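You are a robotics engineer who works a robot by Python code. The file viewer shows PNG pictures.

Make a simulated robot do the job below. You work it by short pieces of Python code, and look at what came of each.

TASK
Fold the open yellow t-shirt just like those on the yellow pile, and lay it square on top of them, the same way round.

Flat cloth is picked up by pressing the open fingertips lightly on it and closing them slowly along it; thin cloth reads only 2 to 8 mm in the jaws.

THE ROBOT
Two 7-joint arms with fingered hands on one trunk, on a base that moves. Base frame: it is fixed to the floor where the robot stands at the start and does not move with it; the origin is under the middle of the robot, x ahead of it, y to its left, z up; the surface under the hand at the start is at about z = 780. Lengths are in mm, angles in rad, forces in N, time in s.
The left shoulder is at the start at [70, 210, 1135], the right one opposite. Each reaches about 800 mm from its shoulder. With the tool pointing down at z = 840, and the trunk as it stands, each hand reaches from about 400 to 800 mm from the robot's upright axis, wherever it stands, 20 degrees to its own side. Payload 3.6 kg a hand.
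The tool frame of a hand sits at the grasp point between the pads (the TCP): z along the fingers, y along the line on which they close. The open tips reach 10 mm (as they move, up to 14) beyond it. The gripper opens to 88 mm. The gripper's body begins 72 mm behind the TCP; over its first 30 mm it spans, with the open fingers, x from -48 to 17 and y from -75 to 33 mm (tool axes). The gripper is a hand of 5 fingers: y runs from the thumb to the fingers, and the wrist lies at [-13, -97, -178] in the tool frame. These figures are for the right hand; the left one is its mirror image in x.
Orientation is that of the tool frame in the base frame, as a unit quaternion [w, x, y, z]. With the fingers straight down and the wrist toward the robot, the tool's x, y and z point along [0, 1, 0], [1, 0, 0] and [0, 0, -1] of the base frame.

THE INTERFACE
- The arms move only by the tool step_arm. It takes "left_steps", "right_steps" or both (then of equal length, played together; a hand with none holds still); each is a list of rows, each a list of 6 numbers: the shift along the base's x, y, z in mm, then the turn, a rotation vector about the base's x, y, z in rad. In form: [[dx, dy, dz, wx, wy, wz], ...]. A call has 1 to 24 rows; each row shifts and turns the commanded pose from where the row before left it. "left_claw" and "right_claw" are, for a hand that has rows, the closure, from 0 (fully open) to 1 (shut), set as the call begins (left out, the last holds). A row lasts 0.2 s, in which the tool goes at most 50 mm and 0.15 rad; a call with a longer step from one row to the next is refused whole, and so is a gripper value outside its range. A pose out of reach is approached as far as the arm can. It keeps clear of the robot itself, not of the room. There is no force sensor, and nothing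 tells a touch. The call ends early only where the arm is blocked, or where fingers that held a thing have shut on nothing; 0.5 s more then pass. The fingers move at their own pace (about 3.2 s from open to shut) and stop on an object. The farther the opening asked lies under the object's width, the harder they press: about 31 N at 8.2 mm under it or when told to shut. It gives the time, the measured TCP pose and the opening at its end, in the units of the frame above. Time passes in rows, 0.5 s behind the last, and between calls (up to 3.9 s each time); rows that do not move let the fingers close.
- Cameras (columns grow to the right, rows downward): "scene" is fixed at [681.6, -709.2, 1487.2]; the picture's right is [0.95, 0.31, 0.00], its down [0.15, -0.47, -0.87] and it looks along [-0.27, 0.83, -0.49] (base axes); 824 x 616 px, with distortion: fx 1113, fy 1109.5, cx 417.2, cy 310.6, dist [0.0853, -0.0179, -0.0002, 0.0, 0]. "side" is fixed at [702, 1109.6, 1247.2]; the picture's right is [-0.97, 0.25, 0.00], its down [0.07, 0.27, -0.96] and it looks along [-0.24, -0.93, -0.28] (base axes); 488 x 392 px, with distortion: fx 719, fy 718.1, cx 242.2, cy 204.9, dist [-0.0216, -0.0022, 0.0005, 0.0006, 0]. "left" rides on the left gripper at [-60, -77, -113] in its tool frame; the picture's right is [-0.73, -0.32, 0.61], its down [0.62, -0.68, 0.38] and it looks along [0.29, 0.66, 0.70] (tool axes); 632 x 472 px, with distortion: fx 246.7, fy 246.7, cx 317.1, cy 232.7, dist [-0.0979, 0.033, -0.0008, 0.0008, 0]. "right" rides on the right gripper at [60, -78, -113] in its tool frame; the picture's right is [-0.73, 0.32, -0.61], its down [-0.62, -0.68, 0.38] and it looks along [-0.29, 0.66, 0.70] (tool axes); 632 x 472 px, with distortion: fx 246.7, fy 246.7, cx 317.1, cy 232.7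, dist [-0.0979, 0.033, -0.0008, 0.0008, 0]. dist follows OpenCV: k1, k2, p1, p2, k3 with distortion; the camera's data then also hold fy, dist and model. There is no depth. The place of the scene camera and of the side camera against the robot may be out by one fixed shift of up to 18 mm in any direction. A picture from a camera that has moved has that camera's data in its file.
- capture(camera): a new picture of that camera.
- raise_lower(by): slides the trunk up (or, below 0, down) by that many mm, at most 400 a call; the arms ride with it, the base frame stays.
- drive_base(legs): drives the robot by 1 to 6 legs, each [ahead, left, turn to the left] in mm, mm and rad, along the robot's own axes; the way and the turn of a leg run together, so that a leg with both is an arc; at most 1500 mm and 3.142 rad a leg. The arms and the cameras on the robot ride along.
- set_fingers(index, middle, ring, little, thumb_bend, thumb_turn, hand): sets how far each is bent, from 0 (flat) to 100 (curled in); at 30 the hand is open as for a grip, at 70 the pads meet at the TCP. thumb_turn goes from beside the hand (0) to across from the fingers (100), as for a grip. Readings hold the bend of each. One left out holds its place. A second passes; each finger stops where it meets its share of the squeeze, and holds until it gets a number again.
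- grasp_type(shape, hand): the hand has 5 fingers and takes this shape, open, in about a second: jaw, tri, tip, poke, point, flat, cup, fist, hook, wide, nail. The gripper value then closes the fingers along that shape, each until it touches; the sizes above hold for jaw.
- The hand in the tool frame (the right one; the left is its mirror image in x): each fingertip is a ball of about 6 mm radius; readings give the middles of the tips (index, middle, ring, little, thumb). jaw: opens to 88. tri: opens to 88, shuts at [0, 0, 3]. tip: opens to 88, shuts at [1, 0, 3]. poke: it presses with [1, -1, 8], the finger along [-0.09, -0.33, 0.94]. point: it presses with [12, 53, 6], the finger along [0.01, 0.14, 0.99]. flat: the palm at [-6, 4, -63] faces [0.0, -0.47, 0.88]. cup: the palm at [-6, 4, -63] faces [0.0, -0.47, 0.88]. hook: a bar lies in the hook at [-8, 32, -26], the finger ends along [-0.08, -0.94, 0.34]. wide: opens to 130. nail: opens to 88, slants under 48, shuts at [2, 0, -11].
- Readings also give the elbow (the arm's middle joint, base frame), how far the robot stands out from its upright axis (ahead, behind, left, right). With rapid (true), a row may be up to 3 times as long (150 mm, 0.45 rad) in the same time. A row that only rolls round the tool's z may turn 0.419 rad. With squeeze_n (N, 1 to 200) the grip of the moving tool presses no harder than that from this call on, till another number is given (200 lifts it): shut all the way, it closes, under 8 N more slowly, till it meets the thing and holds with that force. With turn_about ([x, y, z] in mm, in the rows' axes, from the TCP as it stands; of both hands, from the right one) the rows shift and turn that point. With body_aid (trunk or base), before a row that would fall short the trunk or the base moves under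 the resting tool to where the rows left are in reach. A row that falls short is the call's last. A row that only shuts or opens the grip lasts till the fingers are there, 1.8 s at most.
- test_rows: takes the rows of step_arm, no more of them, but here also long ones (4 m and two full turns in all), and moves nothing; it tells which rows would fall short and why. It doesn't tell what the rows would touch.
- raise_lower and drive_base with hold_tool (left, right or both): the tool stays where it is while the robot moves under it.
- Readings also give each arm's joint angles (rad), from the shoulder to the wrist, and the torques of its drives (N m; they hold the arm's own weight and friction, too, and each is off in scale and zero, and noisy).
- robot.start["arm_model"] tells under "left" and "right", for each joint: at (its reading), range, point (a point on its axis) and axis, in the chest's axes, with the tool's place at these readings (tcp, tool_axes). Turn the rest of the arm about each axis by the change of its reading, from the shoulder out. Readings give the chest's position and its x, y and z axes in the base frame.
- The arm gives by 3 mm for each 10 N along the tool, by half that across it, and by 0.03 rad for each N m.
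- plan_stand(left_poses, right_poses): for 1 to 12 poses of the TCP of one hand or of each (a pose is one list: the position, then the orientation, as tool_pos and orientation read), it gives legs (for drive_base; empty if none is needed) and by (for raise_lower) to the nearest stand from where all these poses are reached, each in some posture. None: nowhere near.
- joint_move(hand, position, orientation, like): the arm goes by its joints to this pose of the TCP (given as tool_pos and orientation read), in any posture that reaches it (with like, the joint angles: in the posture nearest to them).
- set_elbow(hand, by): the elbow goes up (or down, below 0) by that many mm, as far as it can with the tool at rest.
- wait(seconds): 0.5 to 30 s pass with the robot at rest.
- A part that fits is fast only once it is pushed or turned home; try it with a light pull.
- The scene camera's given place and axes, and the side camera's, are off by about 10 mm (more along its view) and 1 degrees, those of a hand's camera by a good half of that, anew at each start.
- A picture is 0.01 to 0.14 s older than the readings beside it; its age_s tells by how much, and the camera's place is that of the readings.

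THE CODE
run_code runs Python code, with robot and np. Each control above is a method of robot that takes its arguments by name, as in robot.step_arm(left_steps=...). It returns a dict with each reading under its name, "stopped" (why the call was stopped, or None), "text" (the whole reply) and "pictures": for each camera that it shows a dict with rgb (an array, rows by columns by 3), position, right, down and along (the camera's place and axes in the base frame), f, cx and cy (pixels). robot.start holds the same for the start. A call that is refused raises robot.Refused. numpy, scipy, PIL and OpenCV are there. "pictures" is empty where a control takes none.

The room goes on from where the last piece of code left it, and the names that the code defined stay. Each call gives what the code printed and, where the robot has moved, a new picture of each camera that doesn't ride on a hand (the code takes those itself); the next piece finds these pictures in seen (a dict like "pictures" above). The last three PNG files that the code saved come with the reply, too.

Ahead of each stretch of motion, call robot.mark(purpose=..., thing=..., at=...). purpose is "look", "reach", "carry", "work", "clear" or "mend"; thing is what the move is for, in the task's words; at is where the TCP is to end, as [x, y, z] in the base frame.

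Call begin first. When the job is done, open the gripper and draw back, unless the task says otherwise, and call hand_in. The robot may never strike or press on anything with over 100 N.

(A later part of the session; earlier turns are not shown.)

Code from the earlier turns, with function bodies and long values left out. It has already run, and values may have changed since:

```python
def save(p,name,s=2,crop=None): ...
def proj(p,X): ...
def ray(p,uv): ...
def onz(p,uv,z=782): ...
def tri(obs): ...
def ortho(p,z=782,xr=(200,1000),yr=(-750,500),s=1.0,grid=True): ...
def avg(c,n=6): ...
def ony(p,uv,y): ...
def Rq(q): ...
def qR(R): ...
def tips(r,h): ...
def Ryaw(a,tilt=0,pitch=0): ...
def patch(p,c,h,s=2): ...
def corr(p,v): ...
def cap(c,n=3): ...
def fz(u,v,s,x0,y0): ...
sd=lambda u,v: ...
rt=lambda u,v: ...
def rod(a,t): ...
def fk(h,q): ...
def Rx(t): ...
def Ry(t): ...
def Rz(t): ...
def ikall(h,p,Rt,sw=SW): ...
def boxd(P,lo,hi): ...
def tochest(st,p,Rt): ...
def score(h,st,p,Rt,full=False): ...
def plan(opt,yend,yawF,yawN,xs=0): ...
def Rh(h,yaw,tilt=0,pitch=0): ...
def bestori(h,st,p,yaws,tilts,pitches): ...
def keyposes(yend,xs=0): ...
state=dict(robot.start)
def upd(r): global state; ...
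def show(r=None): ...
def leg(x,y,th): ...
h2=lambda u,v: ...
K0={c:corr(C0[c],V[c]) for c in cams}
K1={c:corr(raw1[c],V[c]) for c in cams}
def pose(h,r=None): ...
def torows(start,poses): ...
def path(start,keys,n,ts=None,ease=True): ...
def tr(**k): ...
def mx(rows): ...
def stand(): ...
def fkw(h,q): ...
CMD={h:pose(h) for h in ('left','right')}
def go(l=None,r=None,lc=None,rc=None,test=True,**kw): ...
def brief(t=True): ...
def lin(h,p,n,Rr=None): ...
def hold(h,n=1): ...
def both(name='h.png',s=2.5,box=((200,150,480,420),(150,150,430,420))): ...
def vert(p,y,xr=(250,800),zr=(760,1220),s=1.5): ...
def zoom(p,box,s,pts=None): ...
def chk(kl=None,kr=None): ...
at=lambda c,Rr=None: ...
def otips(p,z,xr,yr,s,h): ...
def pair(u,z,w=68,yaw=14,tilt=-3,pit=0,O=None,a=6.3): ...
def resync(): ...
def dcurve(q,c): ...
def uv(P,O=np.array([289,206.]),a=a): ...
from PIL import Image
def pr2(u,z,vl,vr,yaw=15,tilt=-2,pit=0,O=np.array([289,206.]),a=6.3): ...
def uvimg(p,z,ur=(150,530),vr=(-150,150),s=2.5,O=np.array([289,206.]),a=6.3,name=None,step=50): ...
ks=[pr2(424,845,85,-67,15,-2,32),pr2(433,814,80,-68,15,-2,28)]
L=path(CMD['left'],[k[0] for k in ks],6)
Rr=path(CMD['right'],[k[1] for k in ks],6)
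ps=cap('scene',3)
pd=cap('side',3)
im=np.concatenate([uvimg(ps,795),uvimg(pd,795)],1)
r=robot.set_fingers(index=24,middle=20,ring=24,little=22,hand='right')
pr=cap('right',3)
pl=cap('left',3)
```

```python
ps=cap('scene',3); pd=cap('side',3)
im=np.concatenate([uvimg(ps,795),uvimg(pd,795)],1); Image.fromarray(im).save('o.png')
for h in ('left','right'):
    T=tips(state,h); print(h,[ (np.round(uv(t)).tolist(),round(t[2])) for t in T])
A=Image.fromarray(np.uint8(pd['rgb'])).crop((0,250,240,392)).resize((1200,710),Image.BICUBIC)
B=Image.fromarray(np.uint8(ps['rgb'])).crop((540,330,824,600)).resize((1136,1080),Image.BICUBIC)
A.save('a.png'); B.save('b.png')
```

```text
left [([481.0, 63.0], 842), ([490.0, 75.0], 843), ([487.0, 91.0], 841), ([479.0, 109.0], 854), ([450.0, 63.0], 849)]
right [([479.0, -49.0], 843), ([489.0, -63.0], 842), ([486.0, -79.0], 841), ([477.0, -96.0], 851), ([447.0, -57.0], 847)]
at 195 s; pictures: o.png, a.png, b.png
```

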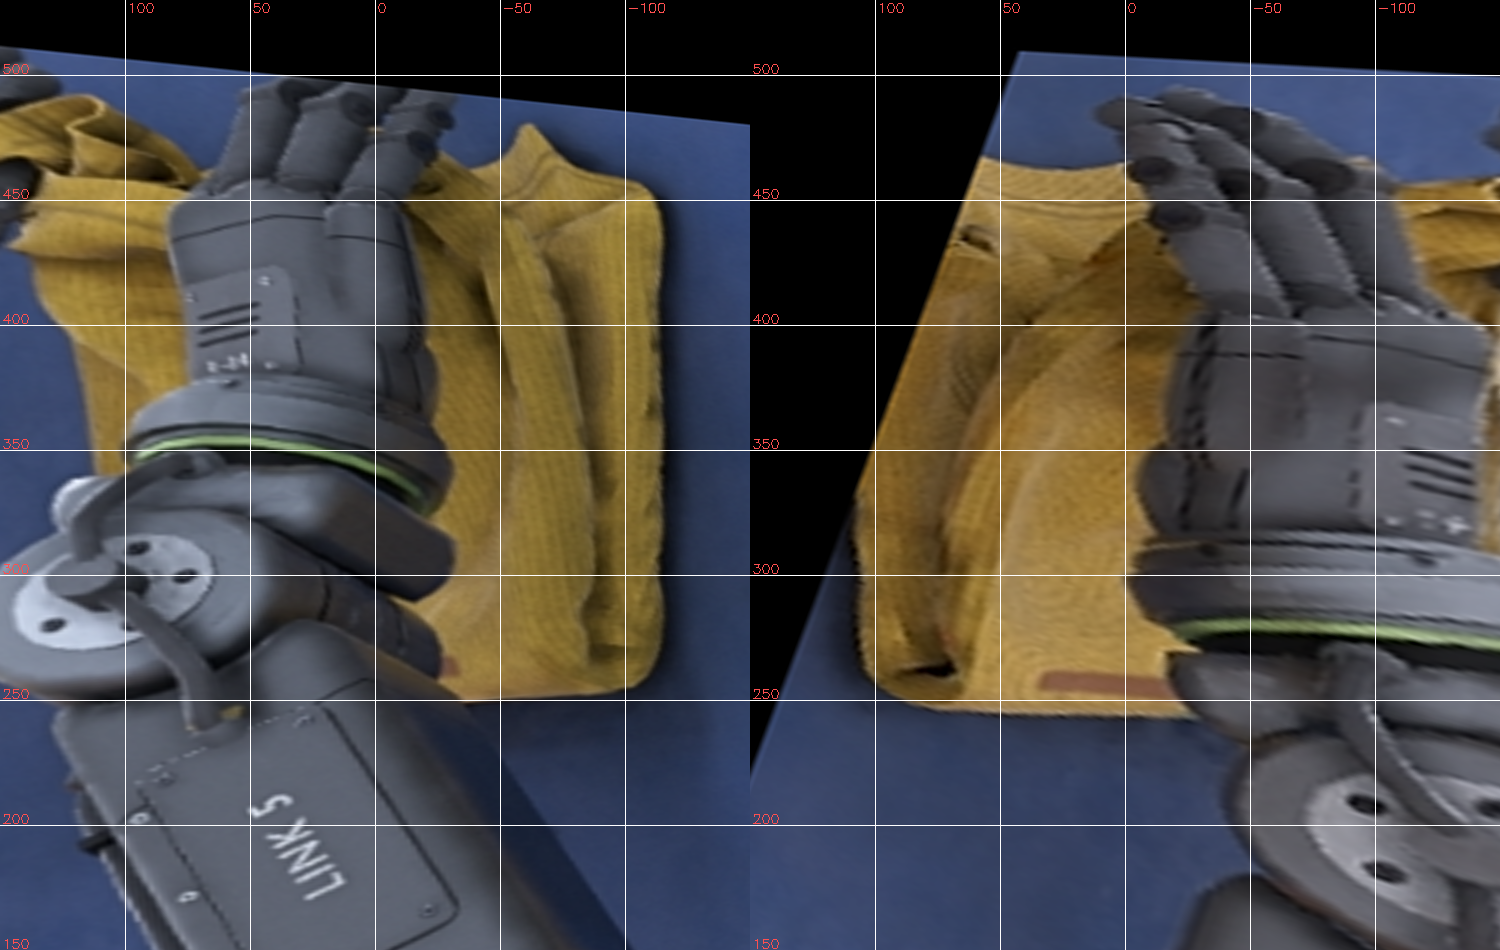

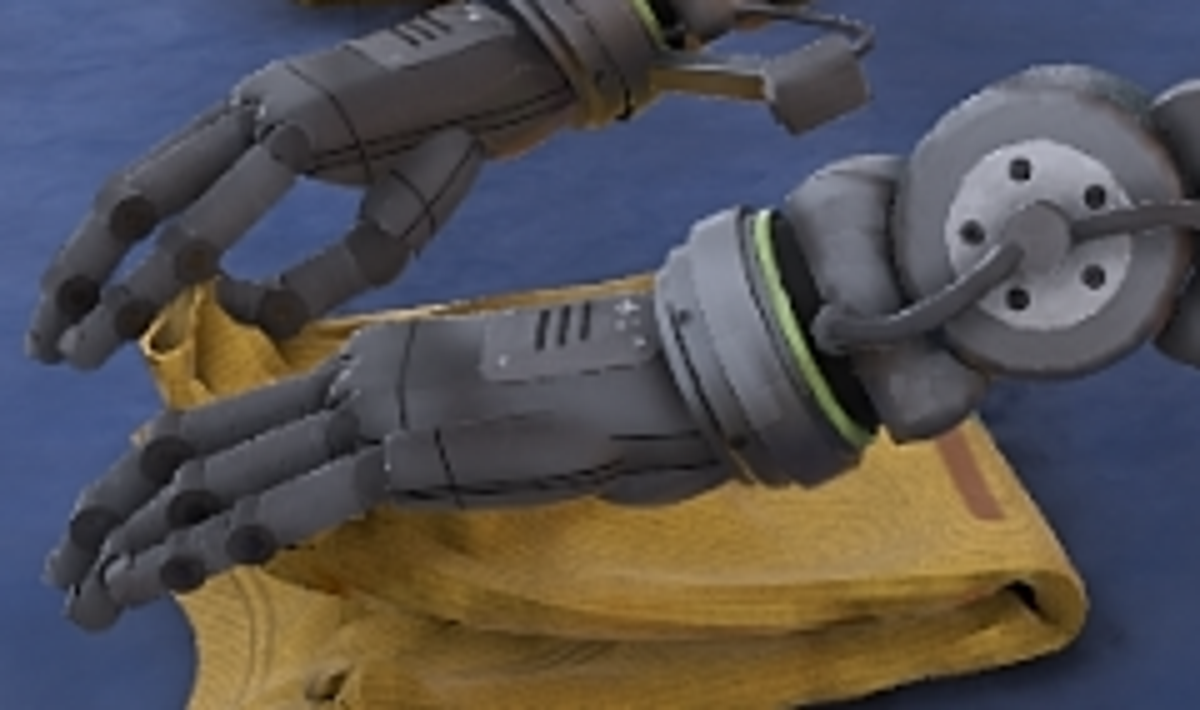

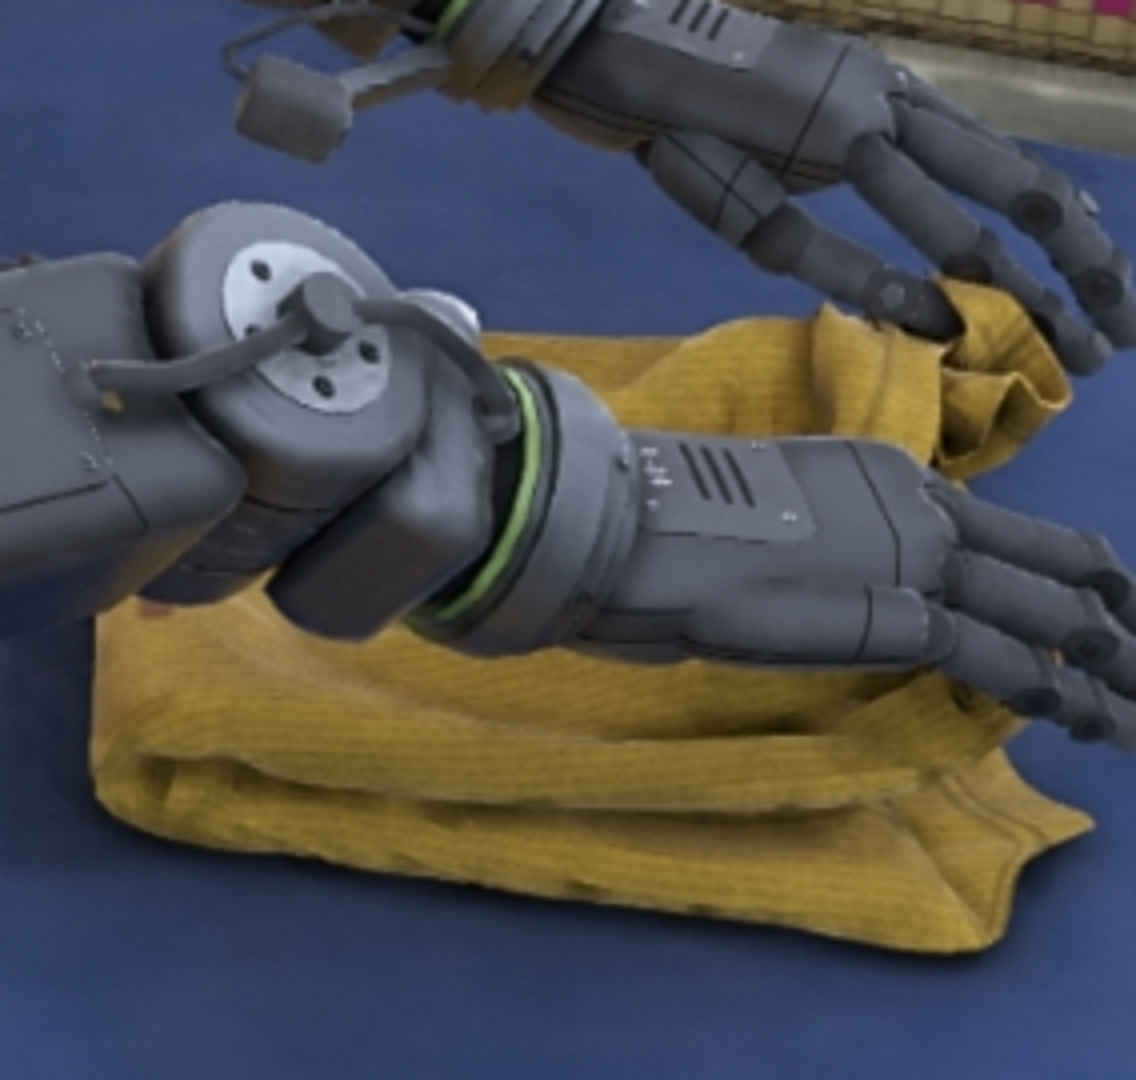

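```python
robot.mark(purpose='mend',thing='hem half of the yellow t-shirt',at=[700,257,813])
ks=[pr2(412,813,88,-78,15,-2,22)]
L=path(CMD['left'],[k[0] for k in ks],3); Rr=path(CMD['right'],[k[1] for k in ks],3)
go(l=L,r=Rr)
for h in ('left','right'):
    T=tips(state,h); print(h,[ (np.round(uv(t)).tolist(),round(t[2])) for t in T])
r=robot.set_fingers(thumb_bend=68,thumb_turn=100,hand='left'); upd(r)
r=robot.set_fingers(thumb_bend=68,thumb_turn=100,hand='right'); upd(r)
print(state['left_fingertips'],state['left_bend'],state['right_fingertips'],state['right_bend'])
for h in ('left','right'):
    T=tips(state,h); print(h,[ (np.round(uv(t)).tolist(),round(t[2])) for t in T])
pr=cap('right',3); pl=cap('left',3)
save(pr,'r.png',1.8); save(pl,'l.png',1.8)
```

```text
left [689.2 339.2 812.6] err [ 0.3  0.5 -0.4] rot [-0.003  0.003 -0.003] w 15.8 tipz [835.5 835.7 834.6 848.7 845.5]
    bend [23.0, 20.0, 24.0, 20.0, 78.0, 47.0] tq [8.45, 1.59, 0.89, 4.37, 0.02, 0.89, 0.08]
right [705.6 174.1 812.9] err [-1.5  0.4 -0.1] rot [0.002 0.004 0.002] w 18.8 tipz [835.9 836.  836.1 848.7 844.5]
    bend [23.0, 20.0, 24.0, 21.0, 100.0, 67.0] tq [12.8, 0.31, 5.0, 4.97, -0.27, 0.23, -0.07]
t 196.2 chest [117.0, 162.4, 1238.5]
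left [([462.0, 71.0], 835), ([472.0, 82.0], 836), ([469.0, 99.0], 835), ([462.0, 116.0], 849), ([432.0, 71.0], 845)]
right [([460.0, -58.0], 836), ([471.0, -72.0], 836), ([467.0, -88.0], 836), ([461.0, -104.0], 849), ([428.0, -65.0], 844)]
[[-5.9, 54.9, -0.3], [8.5, 63.4, 0.2], [23.7, 56.7, -2.0], [38.2, 52.0, -19.6], [-48.3, -8.3, -9.0]] [25.0, 20.0, 24.0, 20.0, 79.0, 38.0] [[6.8, 54.5, -0.5], [-9.1, 64.0, 0.3], [-24.1, 56.7, -3.3], [-37.8, 52.4, -19.2], [27.9, -9.4, -0.4]] [25.0, 20.0, 24.0, 21.0, 78.0, 59.0]
left [([460.0, 70.0], 834), ([472.0, 82.0], 836), ([469.0, 99.0], 835), ([462.0, 116.0], 849), ([389.0, 45.0], 820)]
right [([458.0, -59.0], 834), ([471.0, -72.0], 836), ([467.0, -88.0], 836), ([461.0, -105.0], 849), ([395.0, -53.0], 811)]
at 199 s; pictures: scene, side, r.png, l.png
```

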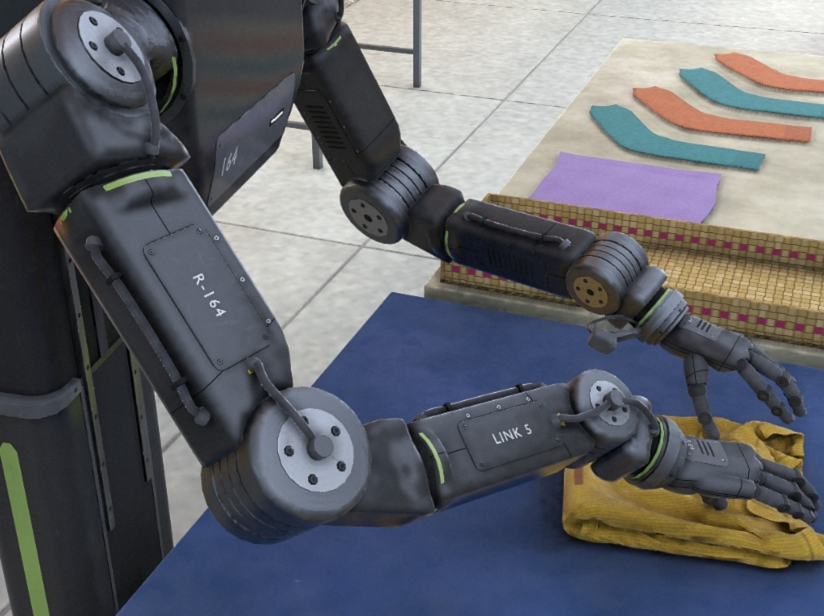

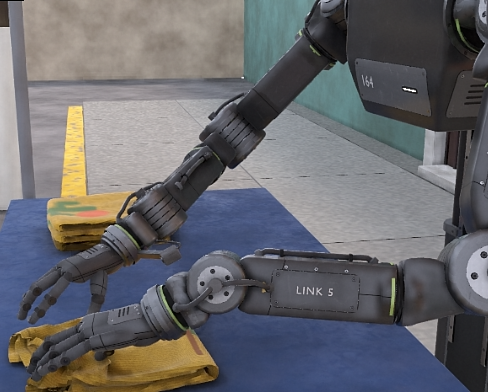

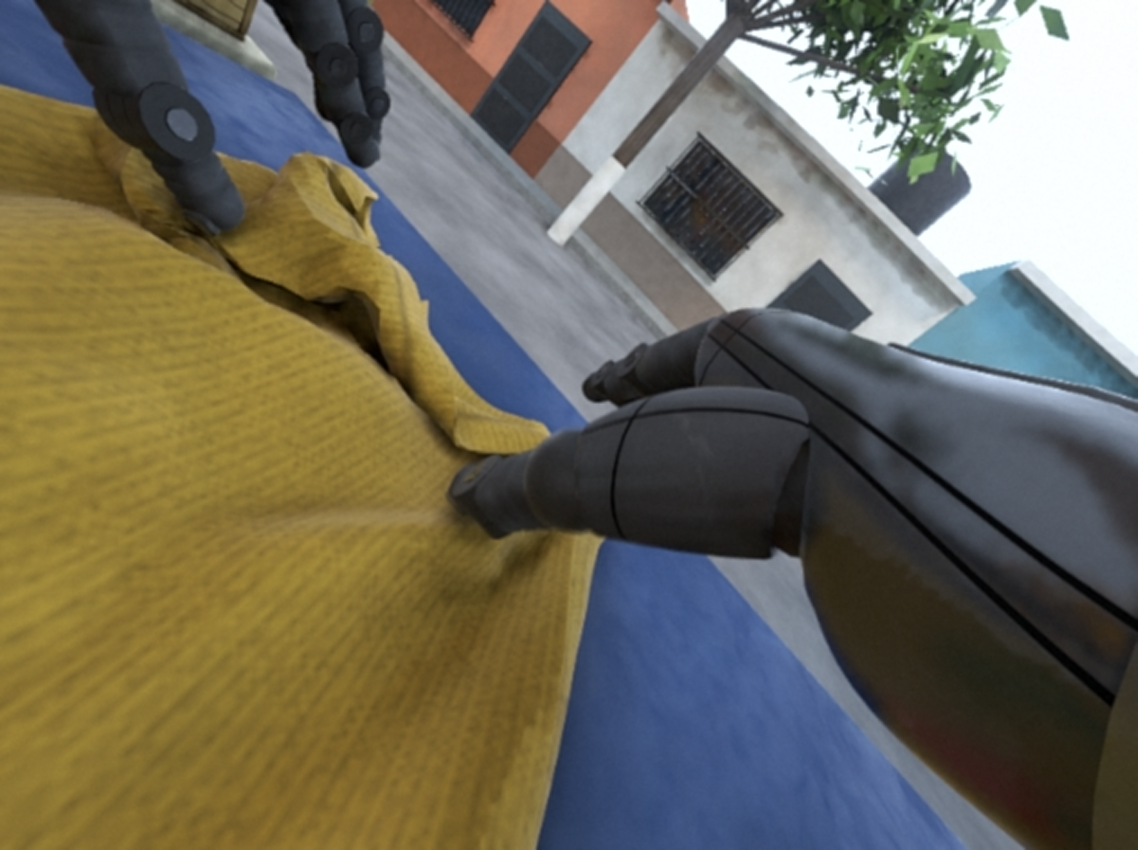

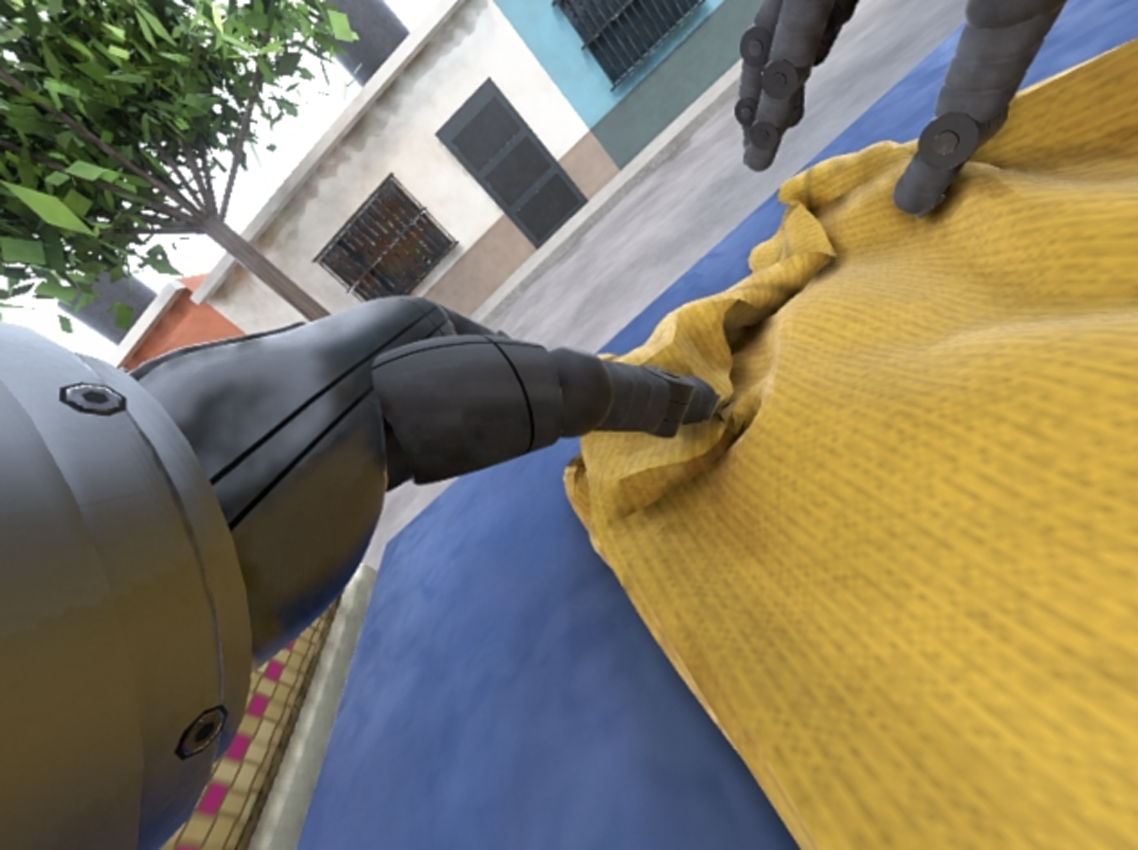

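```python
robot.mark(purpose='clear',thing='hem of the yellow t-shirt',at=[725,255,905])
ks=[pr2(415,850,86,-76,15,-2,18),pr2(438,905,72,-70,15,-2,2)]
L=path(CMD['left'],[k[0] for k in ks],7,ease=False); Rr=path(CMD['right'],[k[1] for k in ks],7,ease=False)
go(l=L,r=Rr,lc=0.3,rc=0.3)
print(state['left_fingertips'],state['right_fingertips'])
pr=cap('right',3); pl=cap('left',3)
save(pr,'r.png',2); save(pl,'l.png',2)
ps=cap('scene',3); save(ps,'s.png',4,(530,370,824,600))
```

```text
left [717.2 325.7 904.8] err [ 0.7  0.1 -0.2] rot [-0.002 -0.002  0.004] w 62.0 tipz [901.6 902.2 905.3 915.2 900.7]
    bend [42.0, 42.0, 42.0, 43.0, 42.0, 99.0] tq [10.61, 0.52, 1.44, 3.99, -0.09, 0.83, 0.14]
right [731.2 184.6 905.1] err [-0.8  0.1  0.1] rot [0.007 0.004 0.003] w 61.2 tipz [903.4 902.  905.2 917.2 900.7]
    bend [42.0, 42.0, 42.0, 43.0, 42.0, 99.0] tq [15.7, -1.06, 5.5, 2.8, -0.27, 0.39, -0.01]
t 201.1 chest [117.8, 162.4, 1237.9]
[[-5.1, 37.2, 4.8], [7.9, 36.5, 3.7], [23.0, 37.3, 0.0], [36.0, 37.9, -10.4], [-0.4, -37.6, 2.7]] [[4.7, 36.6, 3.1], [-9.0, 37.2, 4.0], [-22.8, 37.0, 0.2], [-36.4, 37.6, -12.4], [-0.4, -36.5, 3.1]]
at 201 s; pictures: scene, side, r.png, l.png, s.png
```

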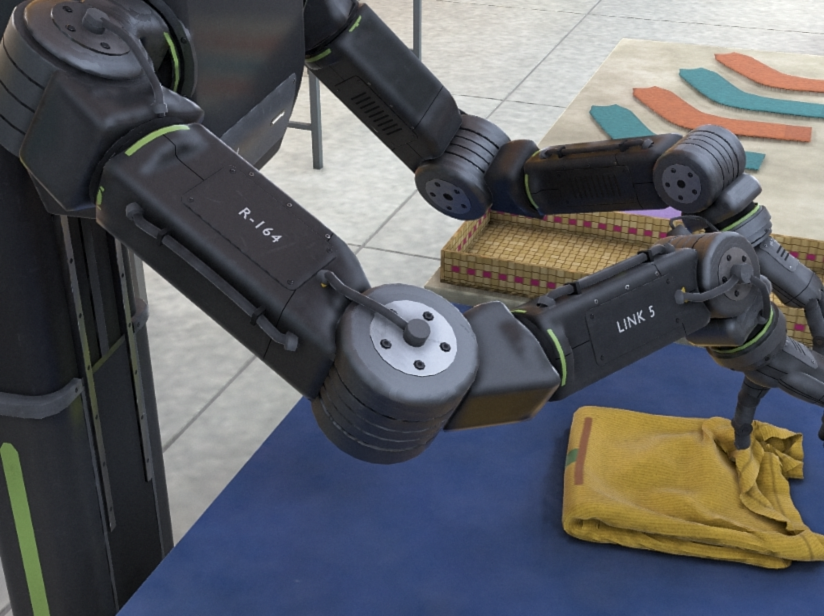

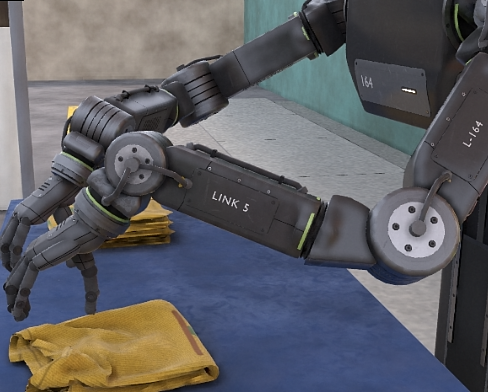

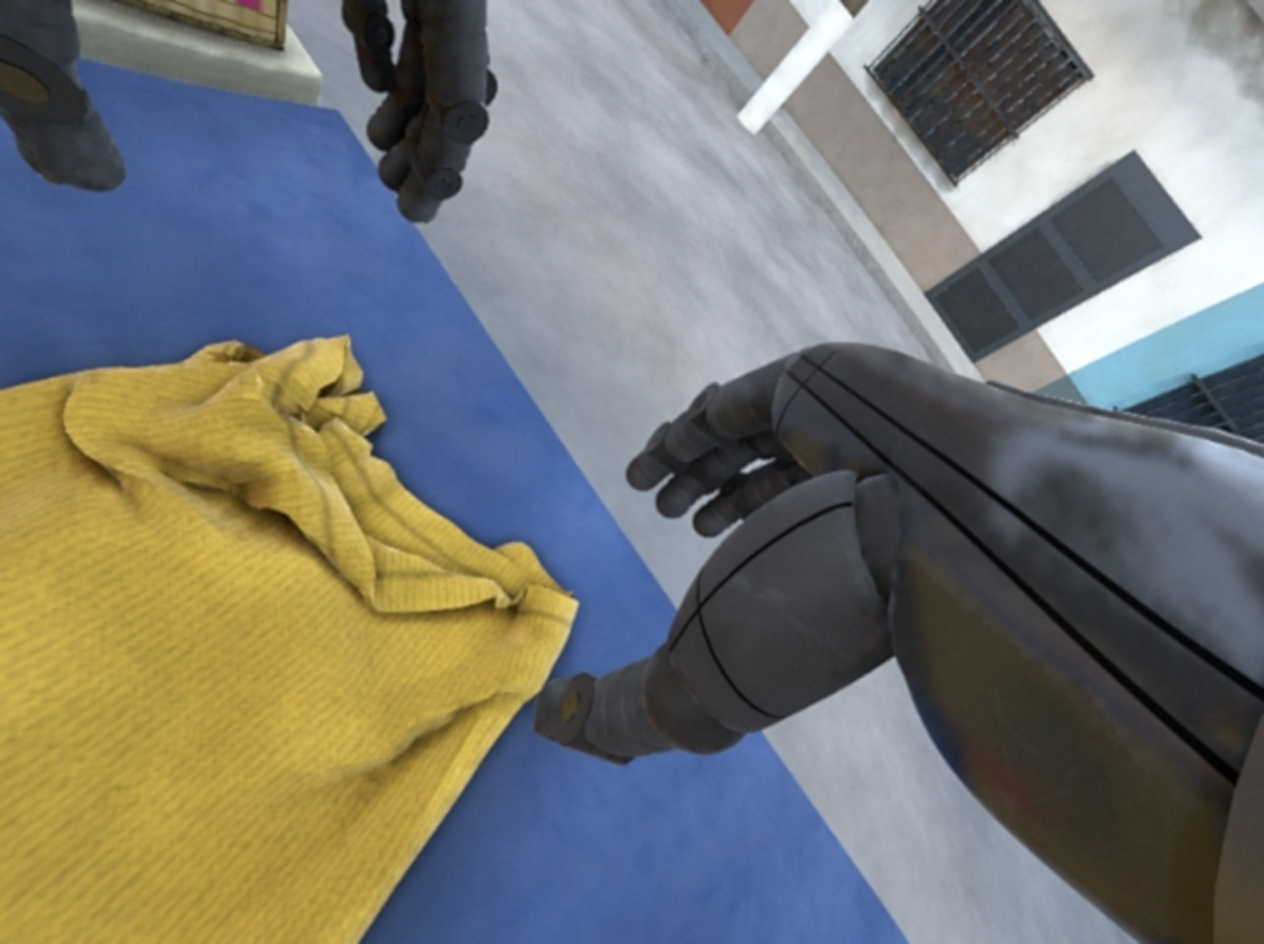

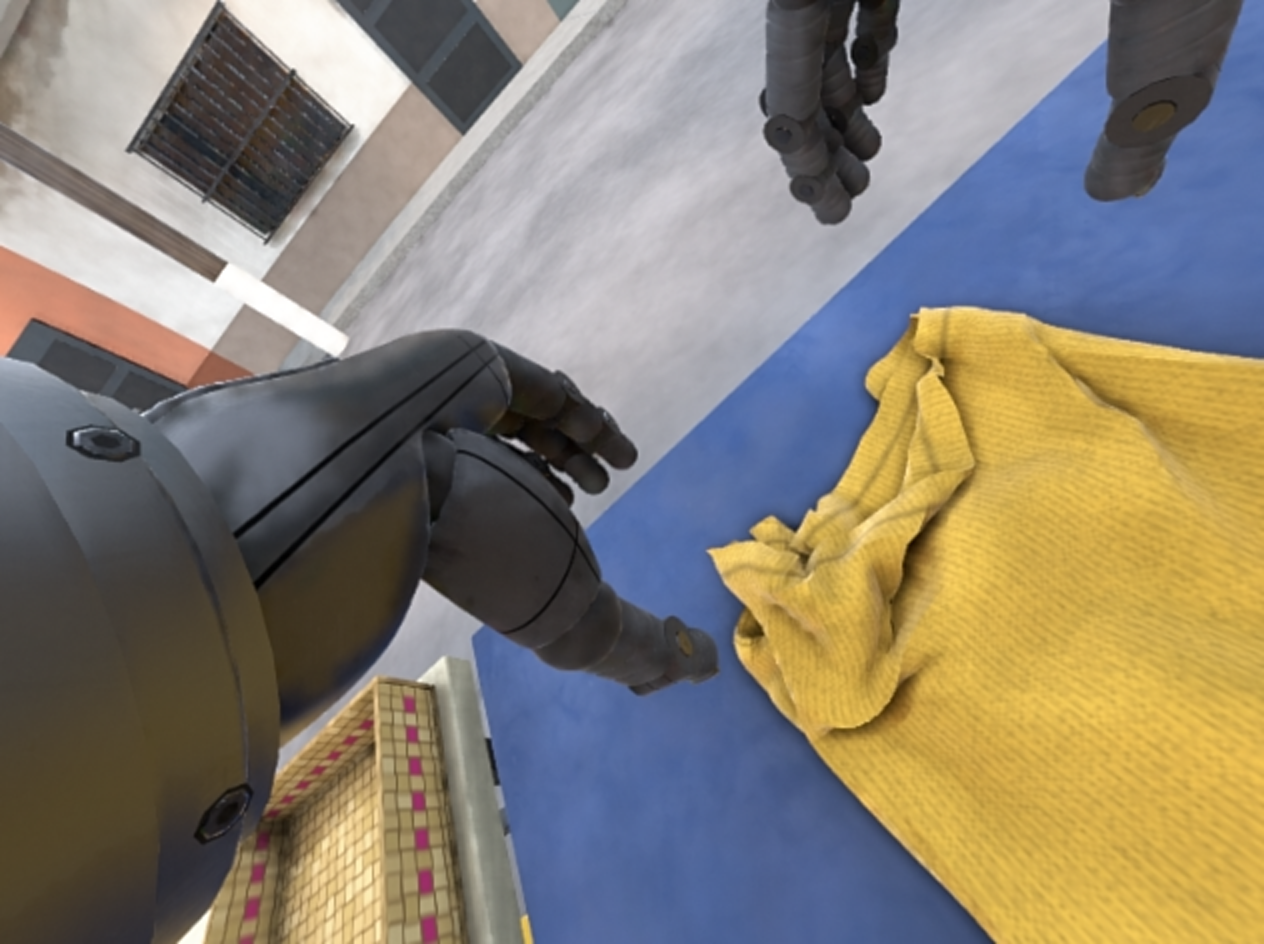

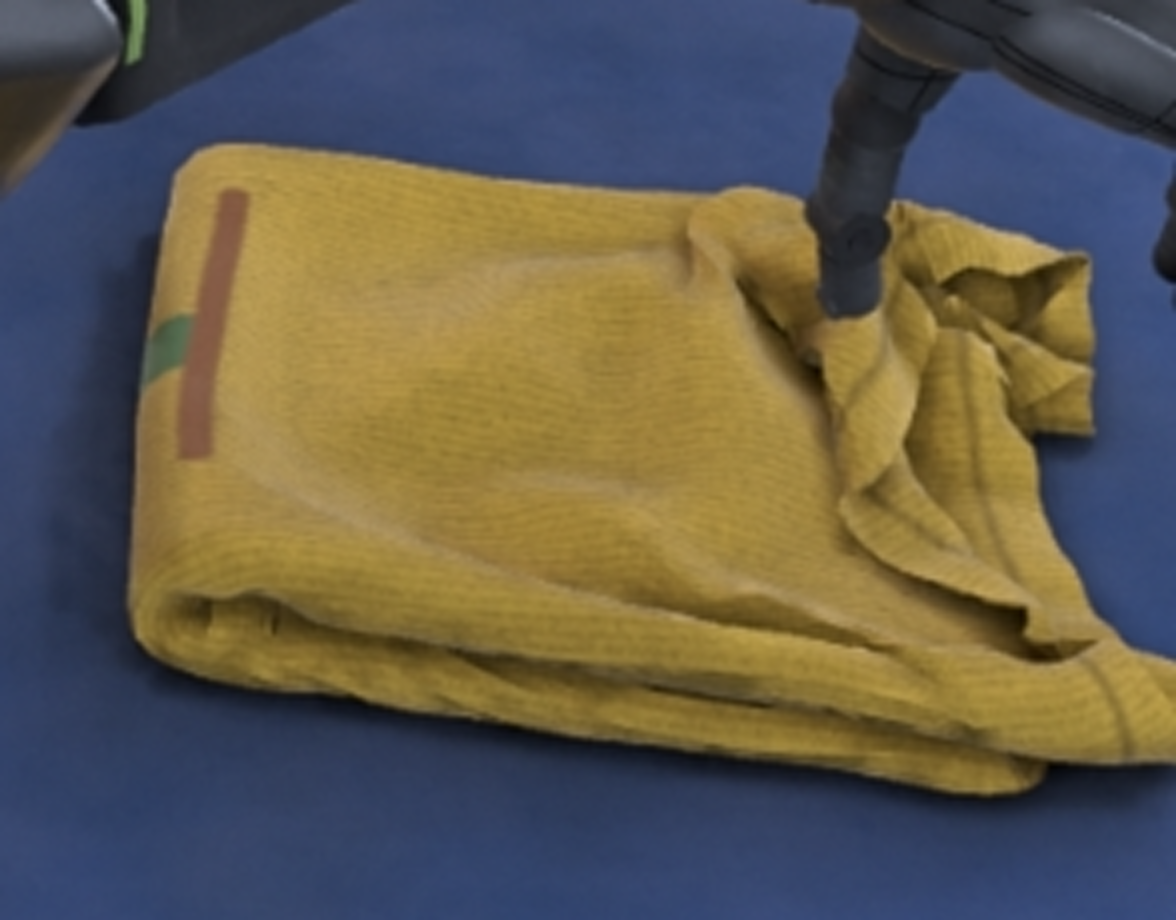

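```python
pd=cap('side',3)
kw=dict(ur=(220,540),vr=(-140,140),s=2.6)
Image.fromarray(np.concatenate([uvimg(pl,805,**kw),uvimg(pr,805,**kw)],1)).save('o.png')
Image.fromarray(np.concatenate([uvimg(ps,805,**kw),uvimg(pd,805,**kw)],1)).save('o2.png')
print(K0.keys(),K1.keys())
kw=dict(ur=(-50,270),vr=(-140,140),s=2.6,O=np.array([500,-331.]),a=3)
ims=[]
for K in (K0,K1):
    if 'right' in K: ims.append(uvimg(K['right'],833,**kw))
ims.append(uvimg(K0['side'],833,**kw))
Image.fromarray(np.concatenate(ims,1)).save('o3.png')
```

```text
dict_keys(['left', 'right', 'scene', 'side']) dict_keys(['left', 'right', 'scene', 'side'])
at 201 s; pictures: o.png, o2.png
```

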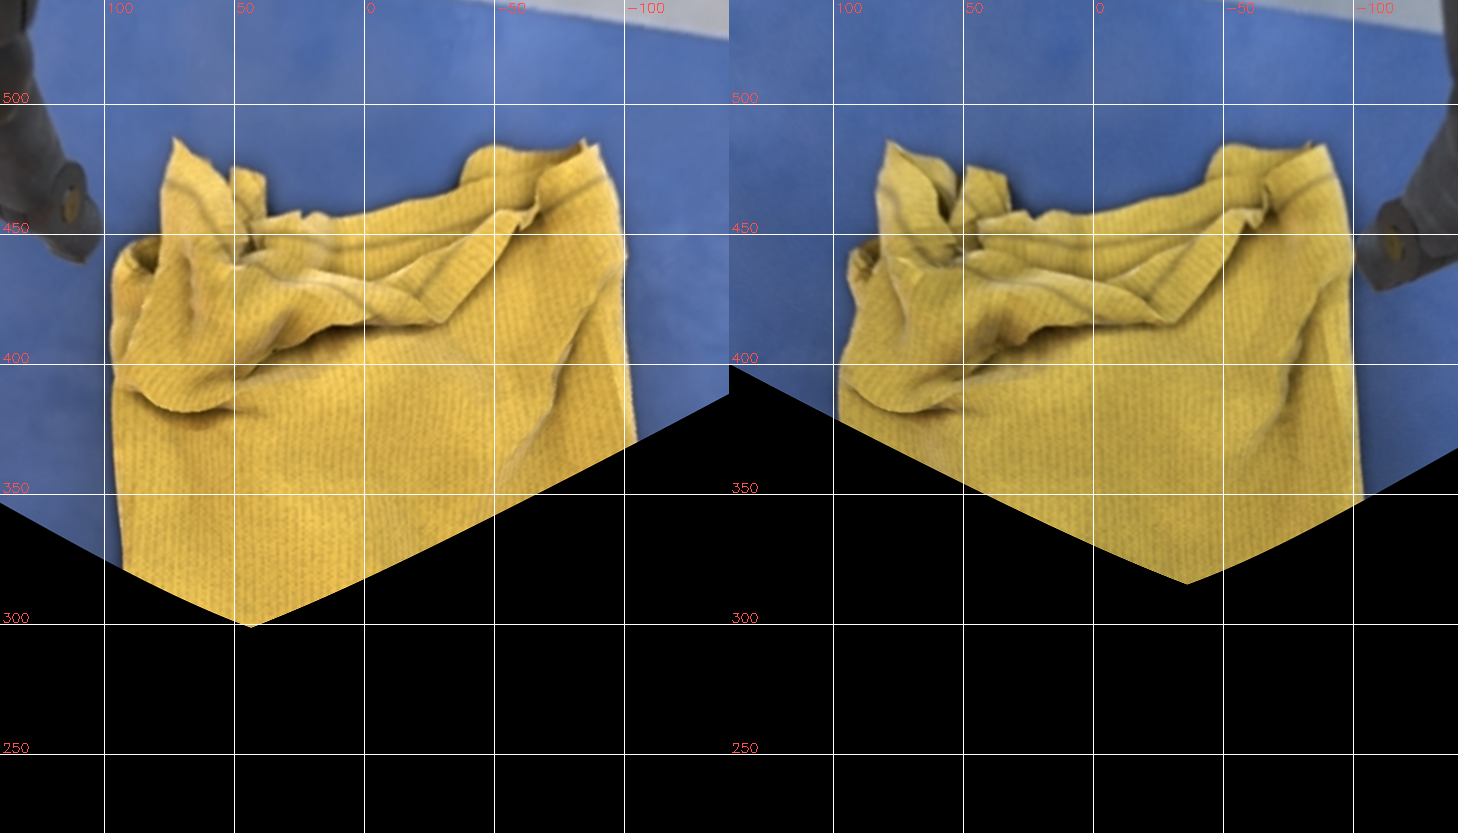

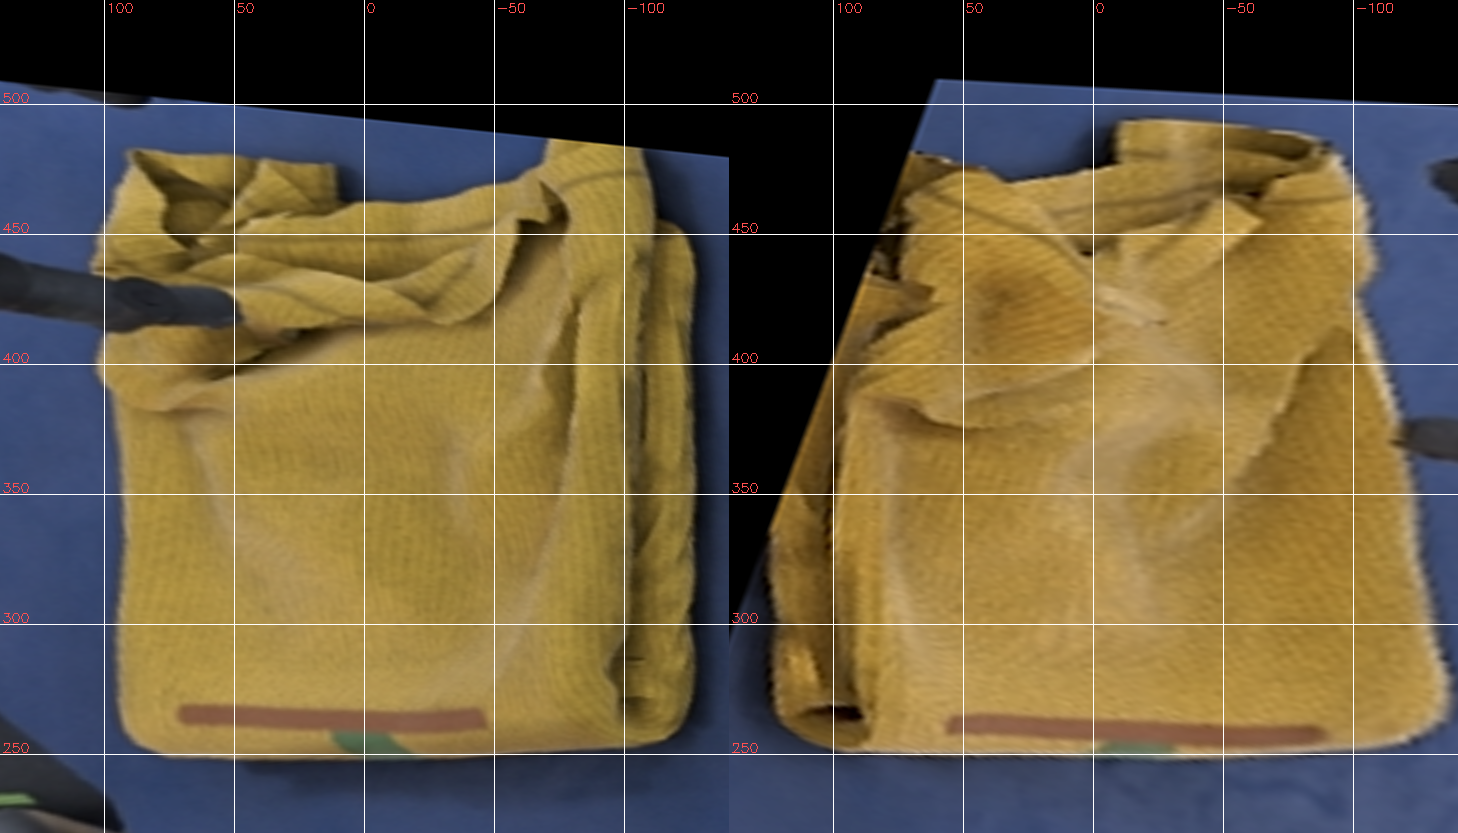

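```python
Image.fromarray(np.concatenate([ims[0],ims[1]],1)).save('o3.png')
A=Image.fromarray(np.uint8(K0['side']['rgb'])).crop((35,180,185,265)).resize((1200,680),Image.BICUBIC); A.save('a.png')
save(K1['right'],'k1.png',2)
```

```text
at 201 s; pictures: o3.png, a.png, k1.png
```

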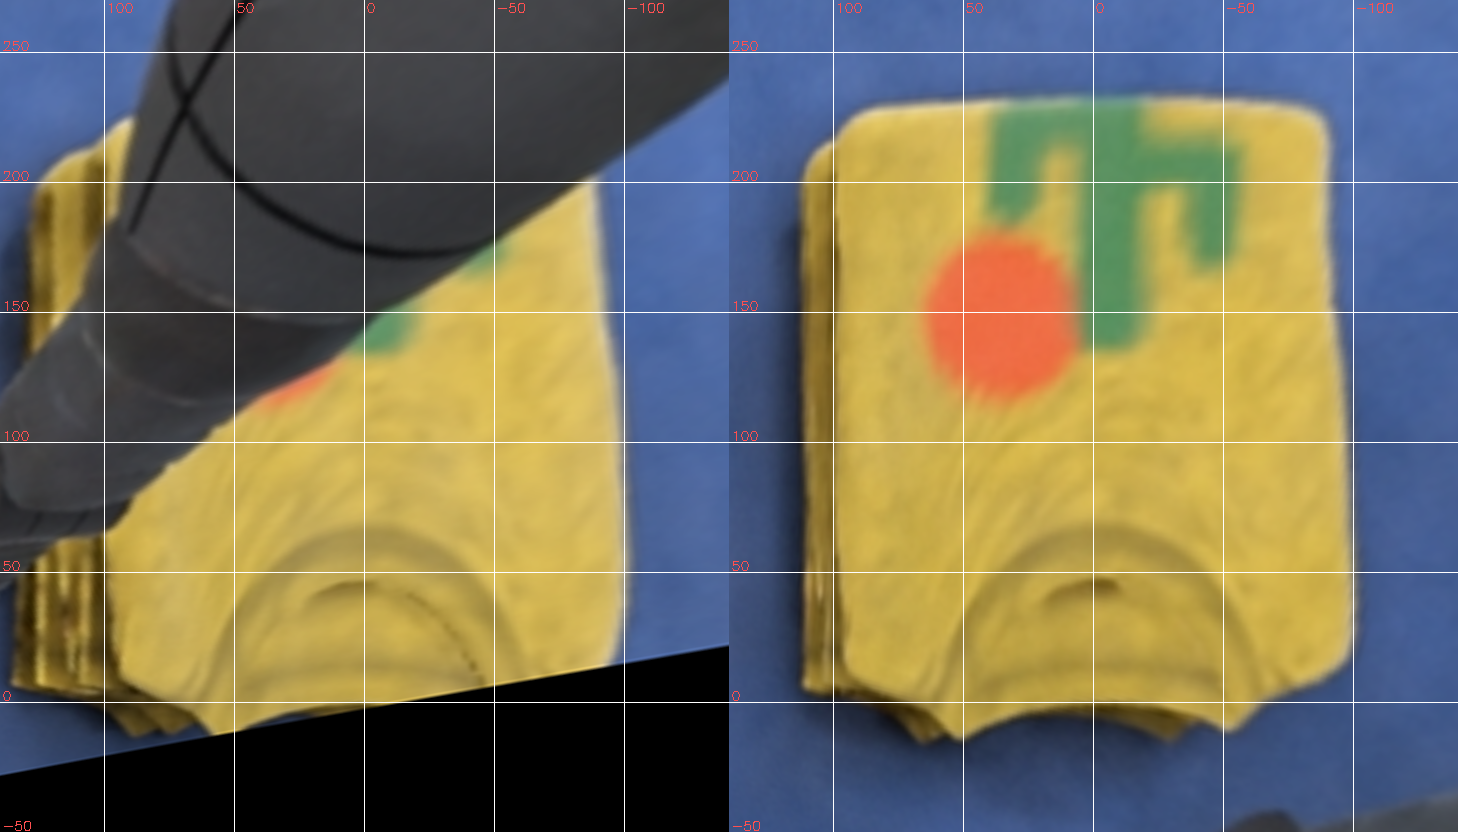

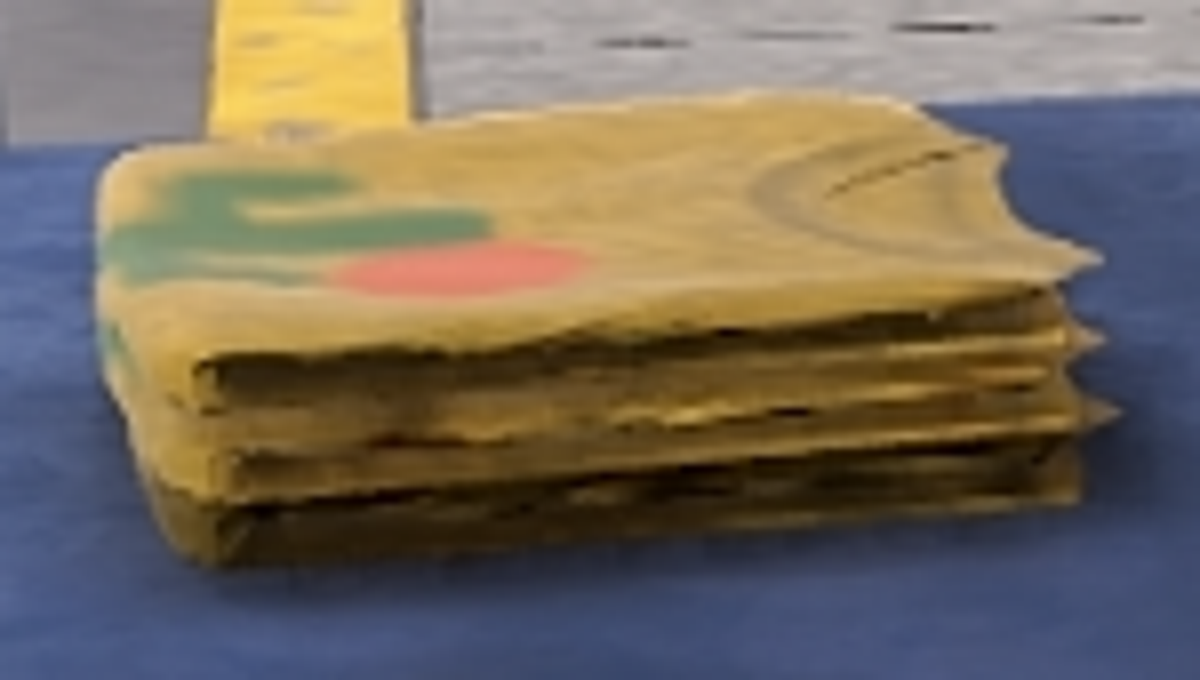

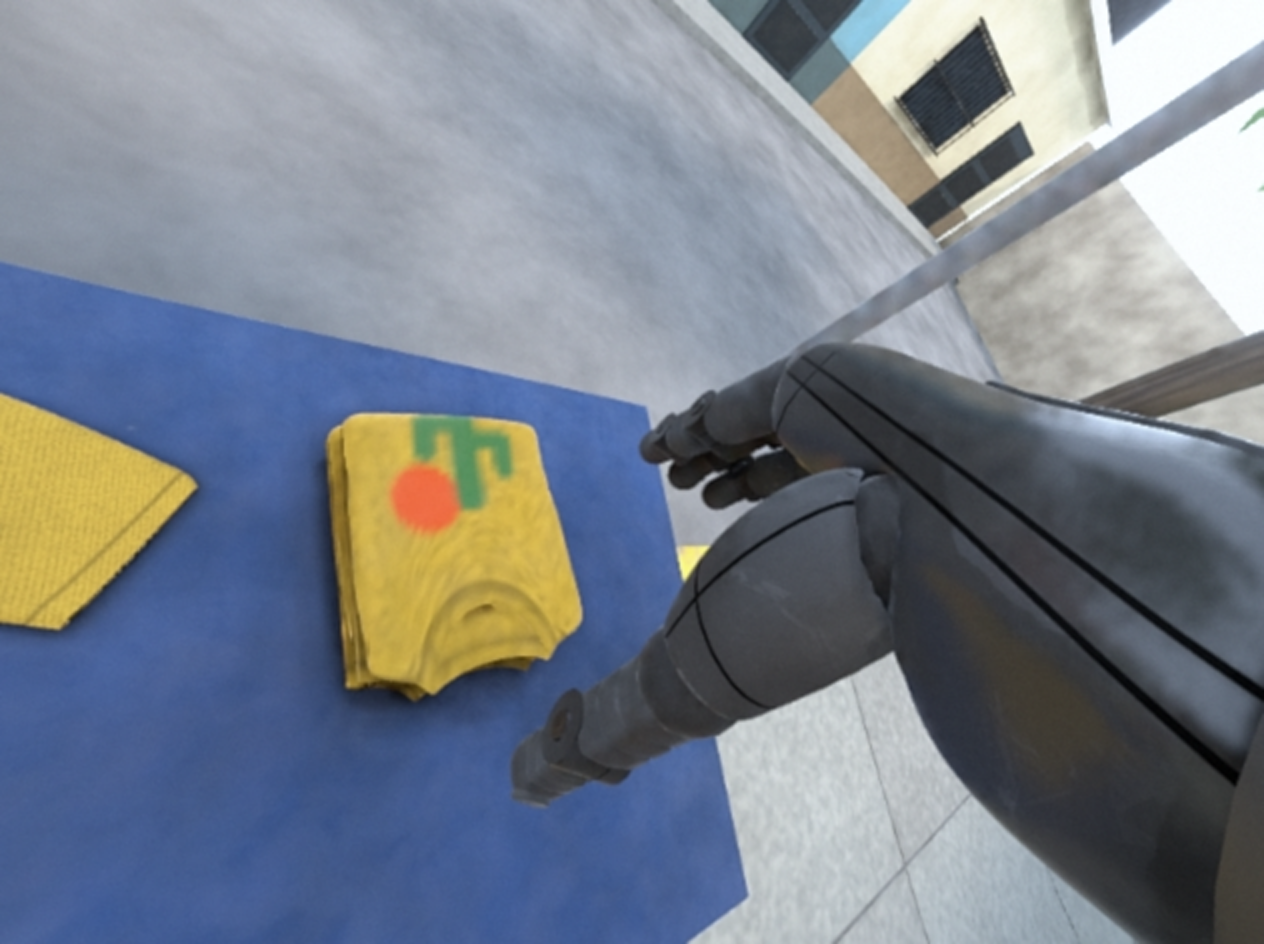

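```python
def T2(a,b,s=2):
    P=tri([(pr,(np.array(a)+.5)/s-.5),(pl,(np.array(b)+.5)/s-.5)])
    P=P[0] if isinstance(P,tuple) else P
    return np.round(uv(P),1), round(float(P[2]),1)
for n,a,b in [('horn',(348,337),(708,551)),('Rcorner',(578,603),(920,310)),('turn',(375,608),(972,466)),('kink',(515,603),(938,368)),('Rseam',(525,543),(866,383)),('Lseam',(372,393),(750,531)),('Lseam2',(386,420),(772,517)),('crease',(305,418),(806,556))]:
    print(n,T2(a,b))
print(np.round(uv(pr['position'])),pr['position'][2],np.round(uv(pl['position'])))
save(pr,'r.png',6,(20,150,220,290)); save(pl,'l.png',6,(335,230,495,390)); save(pr,'r2.png',7,(190,240,320,380))
```

```text
horn (array([478.5,  71.4]), 816.1)
Rcorner (array([485.6, -89.5]), 802.5)
turn (array([416.7, -29.5]), 803.3)
kink (array([463.8, -68.4]), 794.1)
Rseam (array([497.8, -51.7]), 780.6)
Lseam (array([480.6,  51.3]), 796.5)
Lseam2 (array([480.1,  38.4]), 790.5)
crease (array([437.4,  42.8]), 821.1)
[359. -40.] 1010.4132827271324 [343.  44.]
at 201 s; pictures: r.png, l.png, r2.png
```

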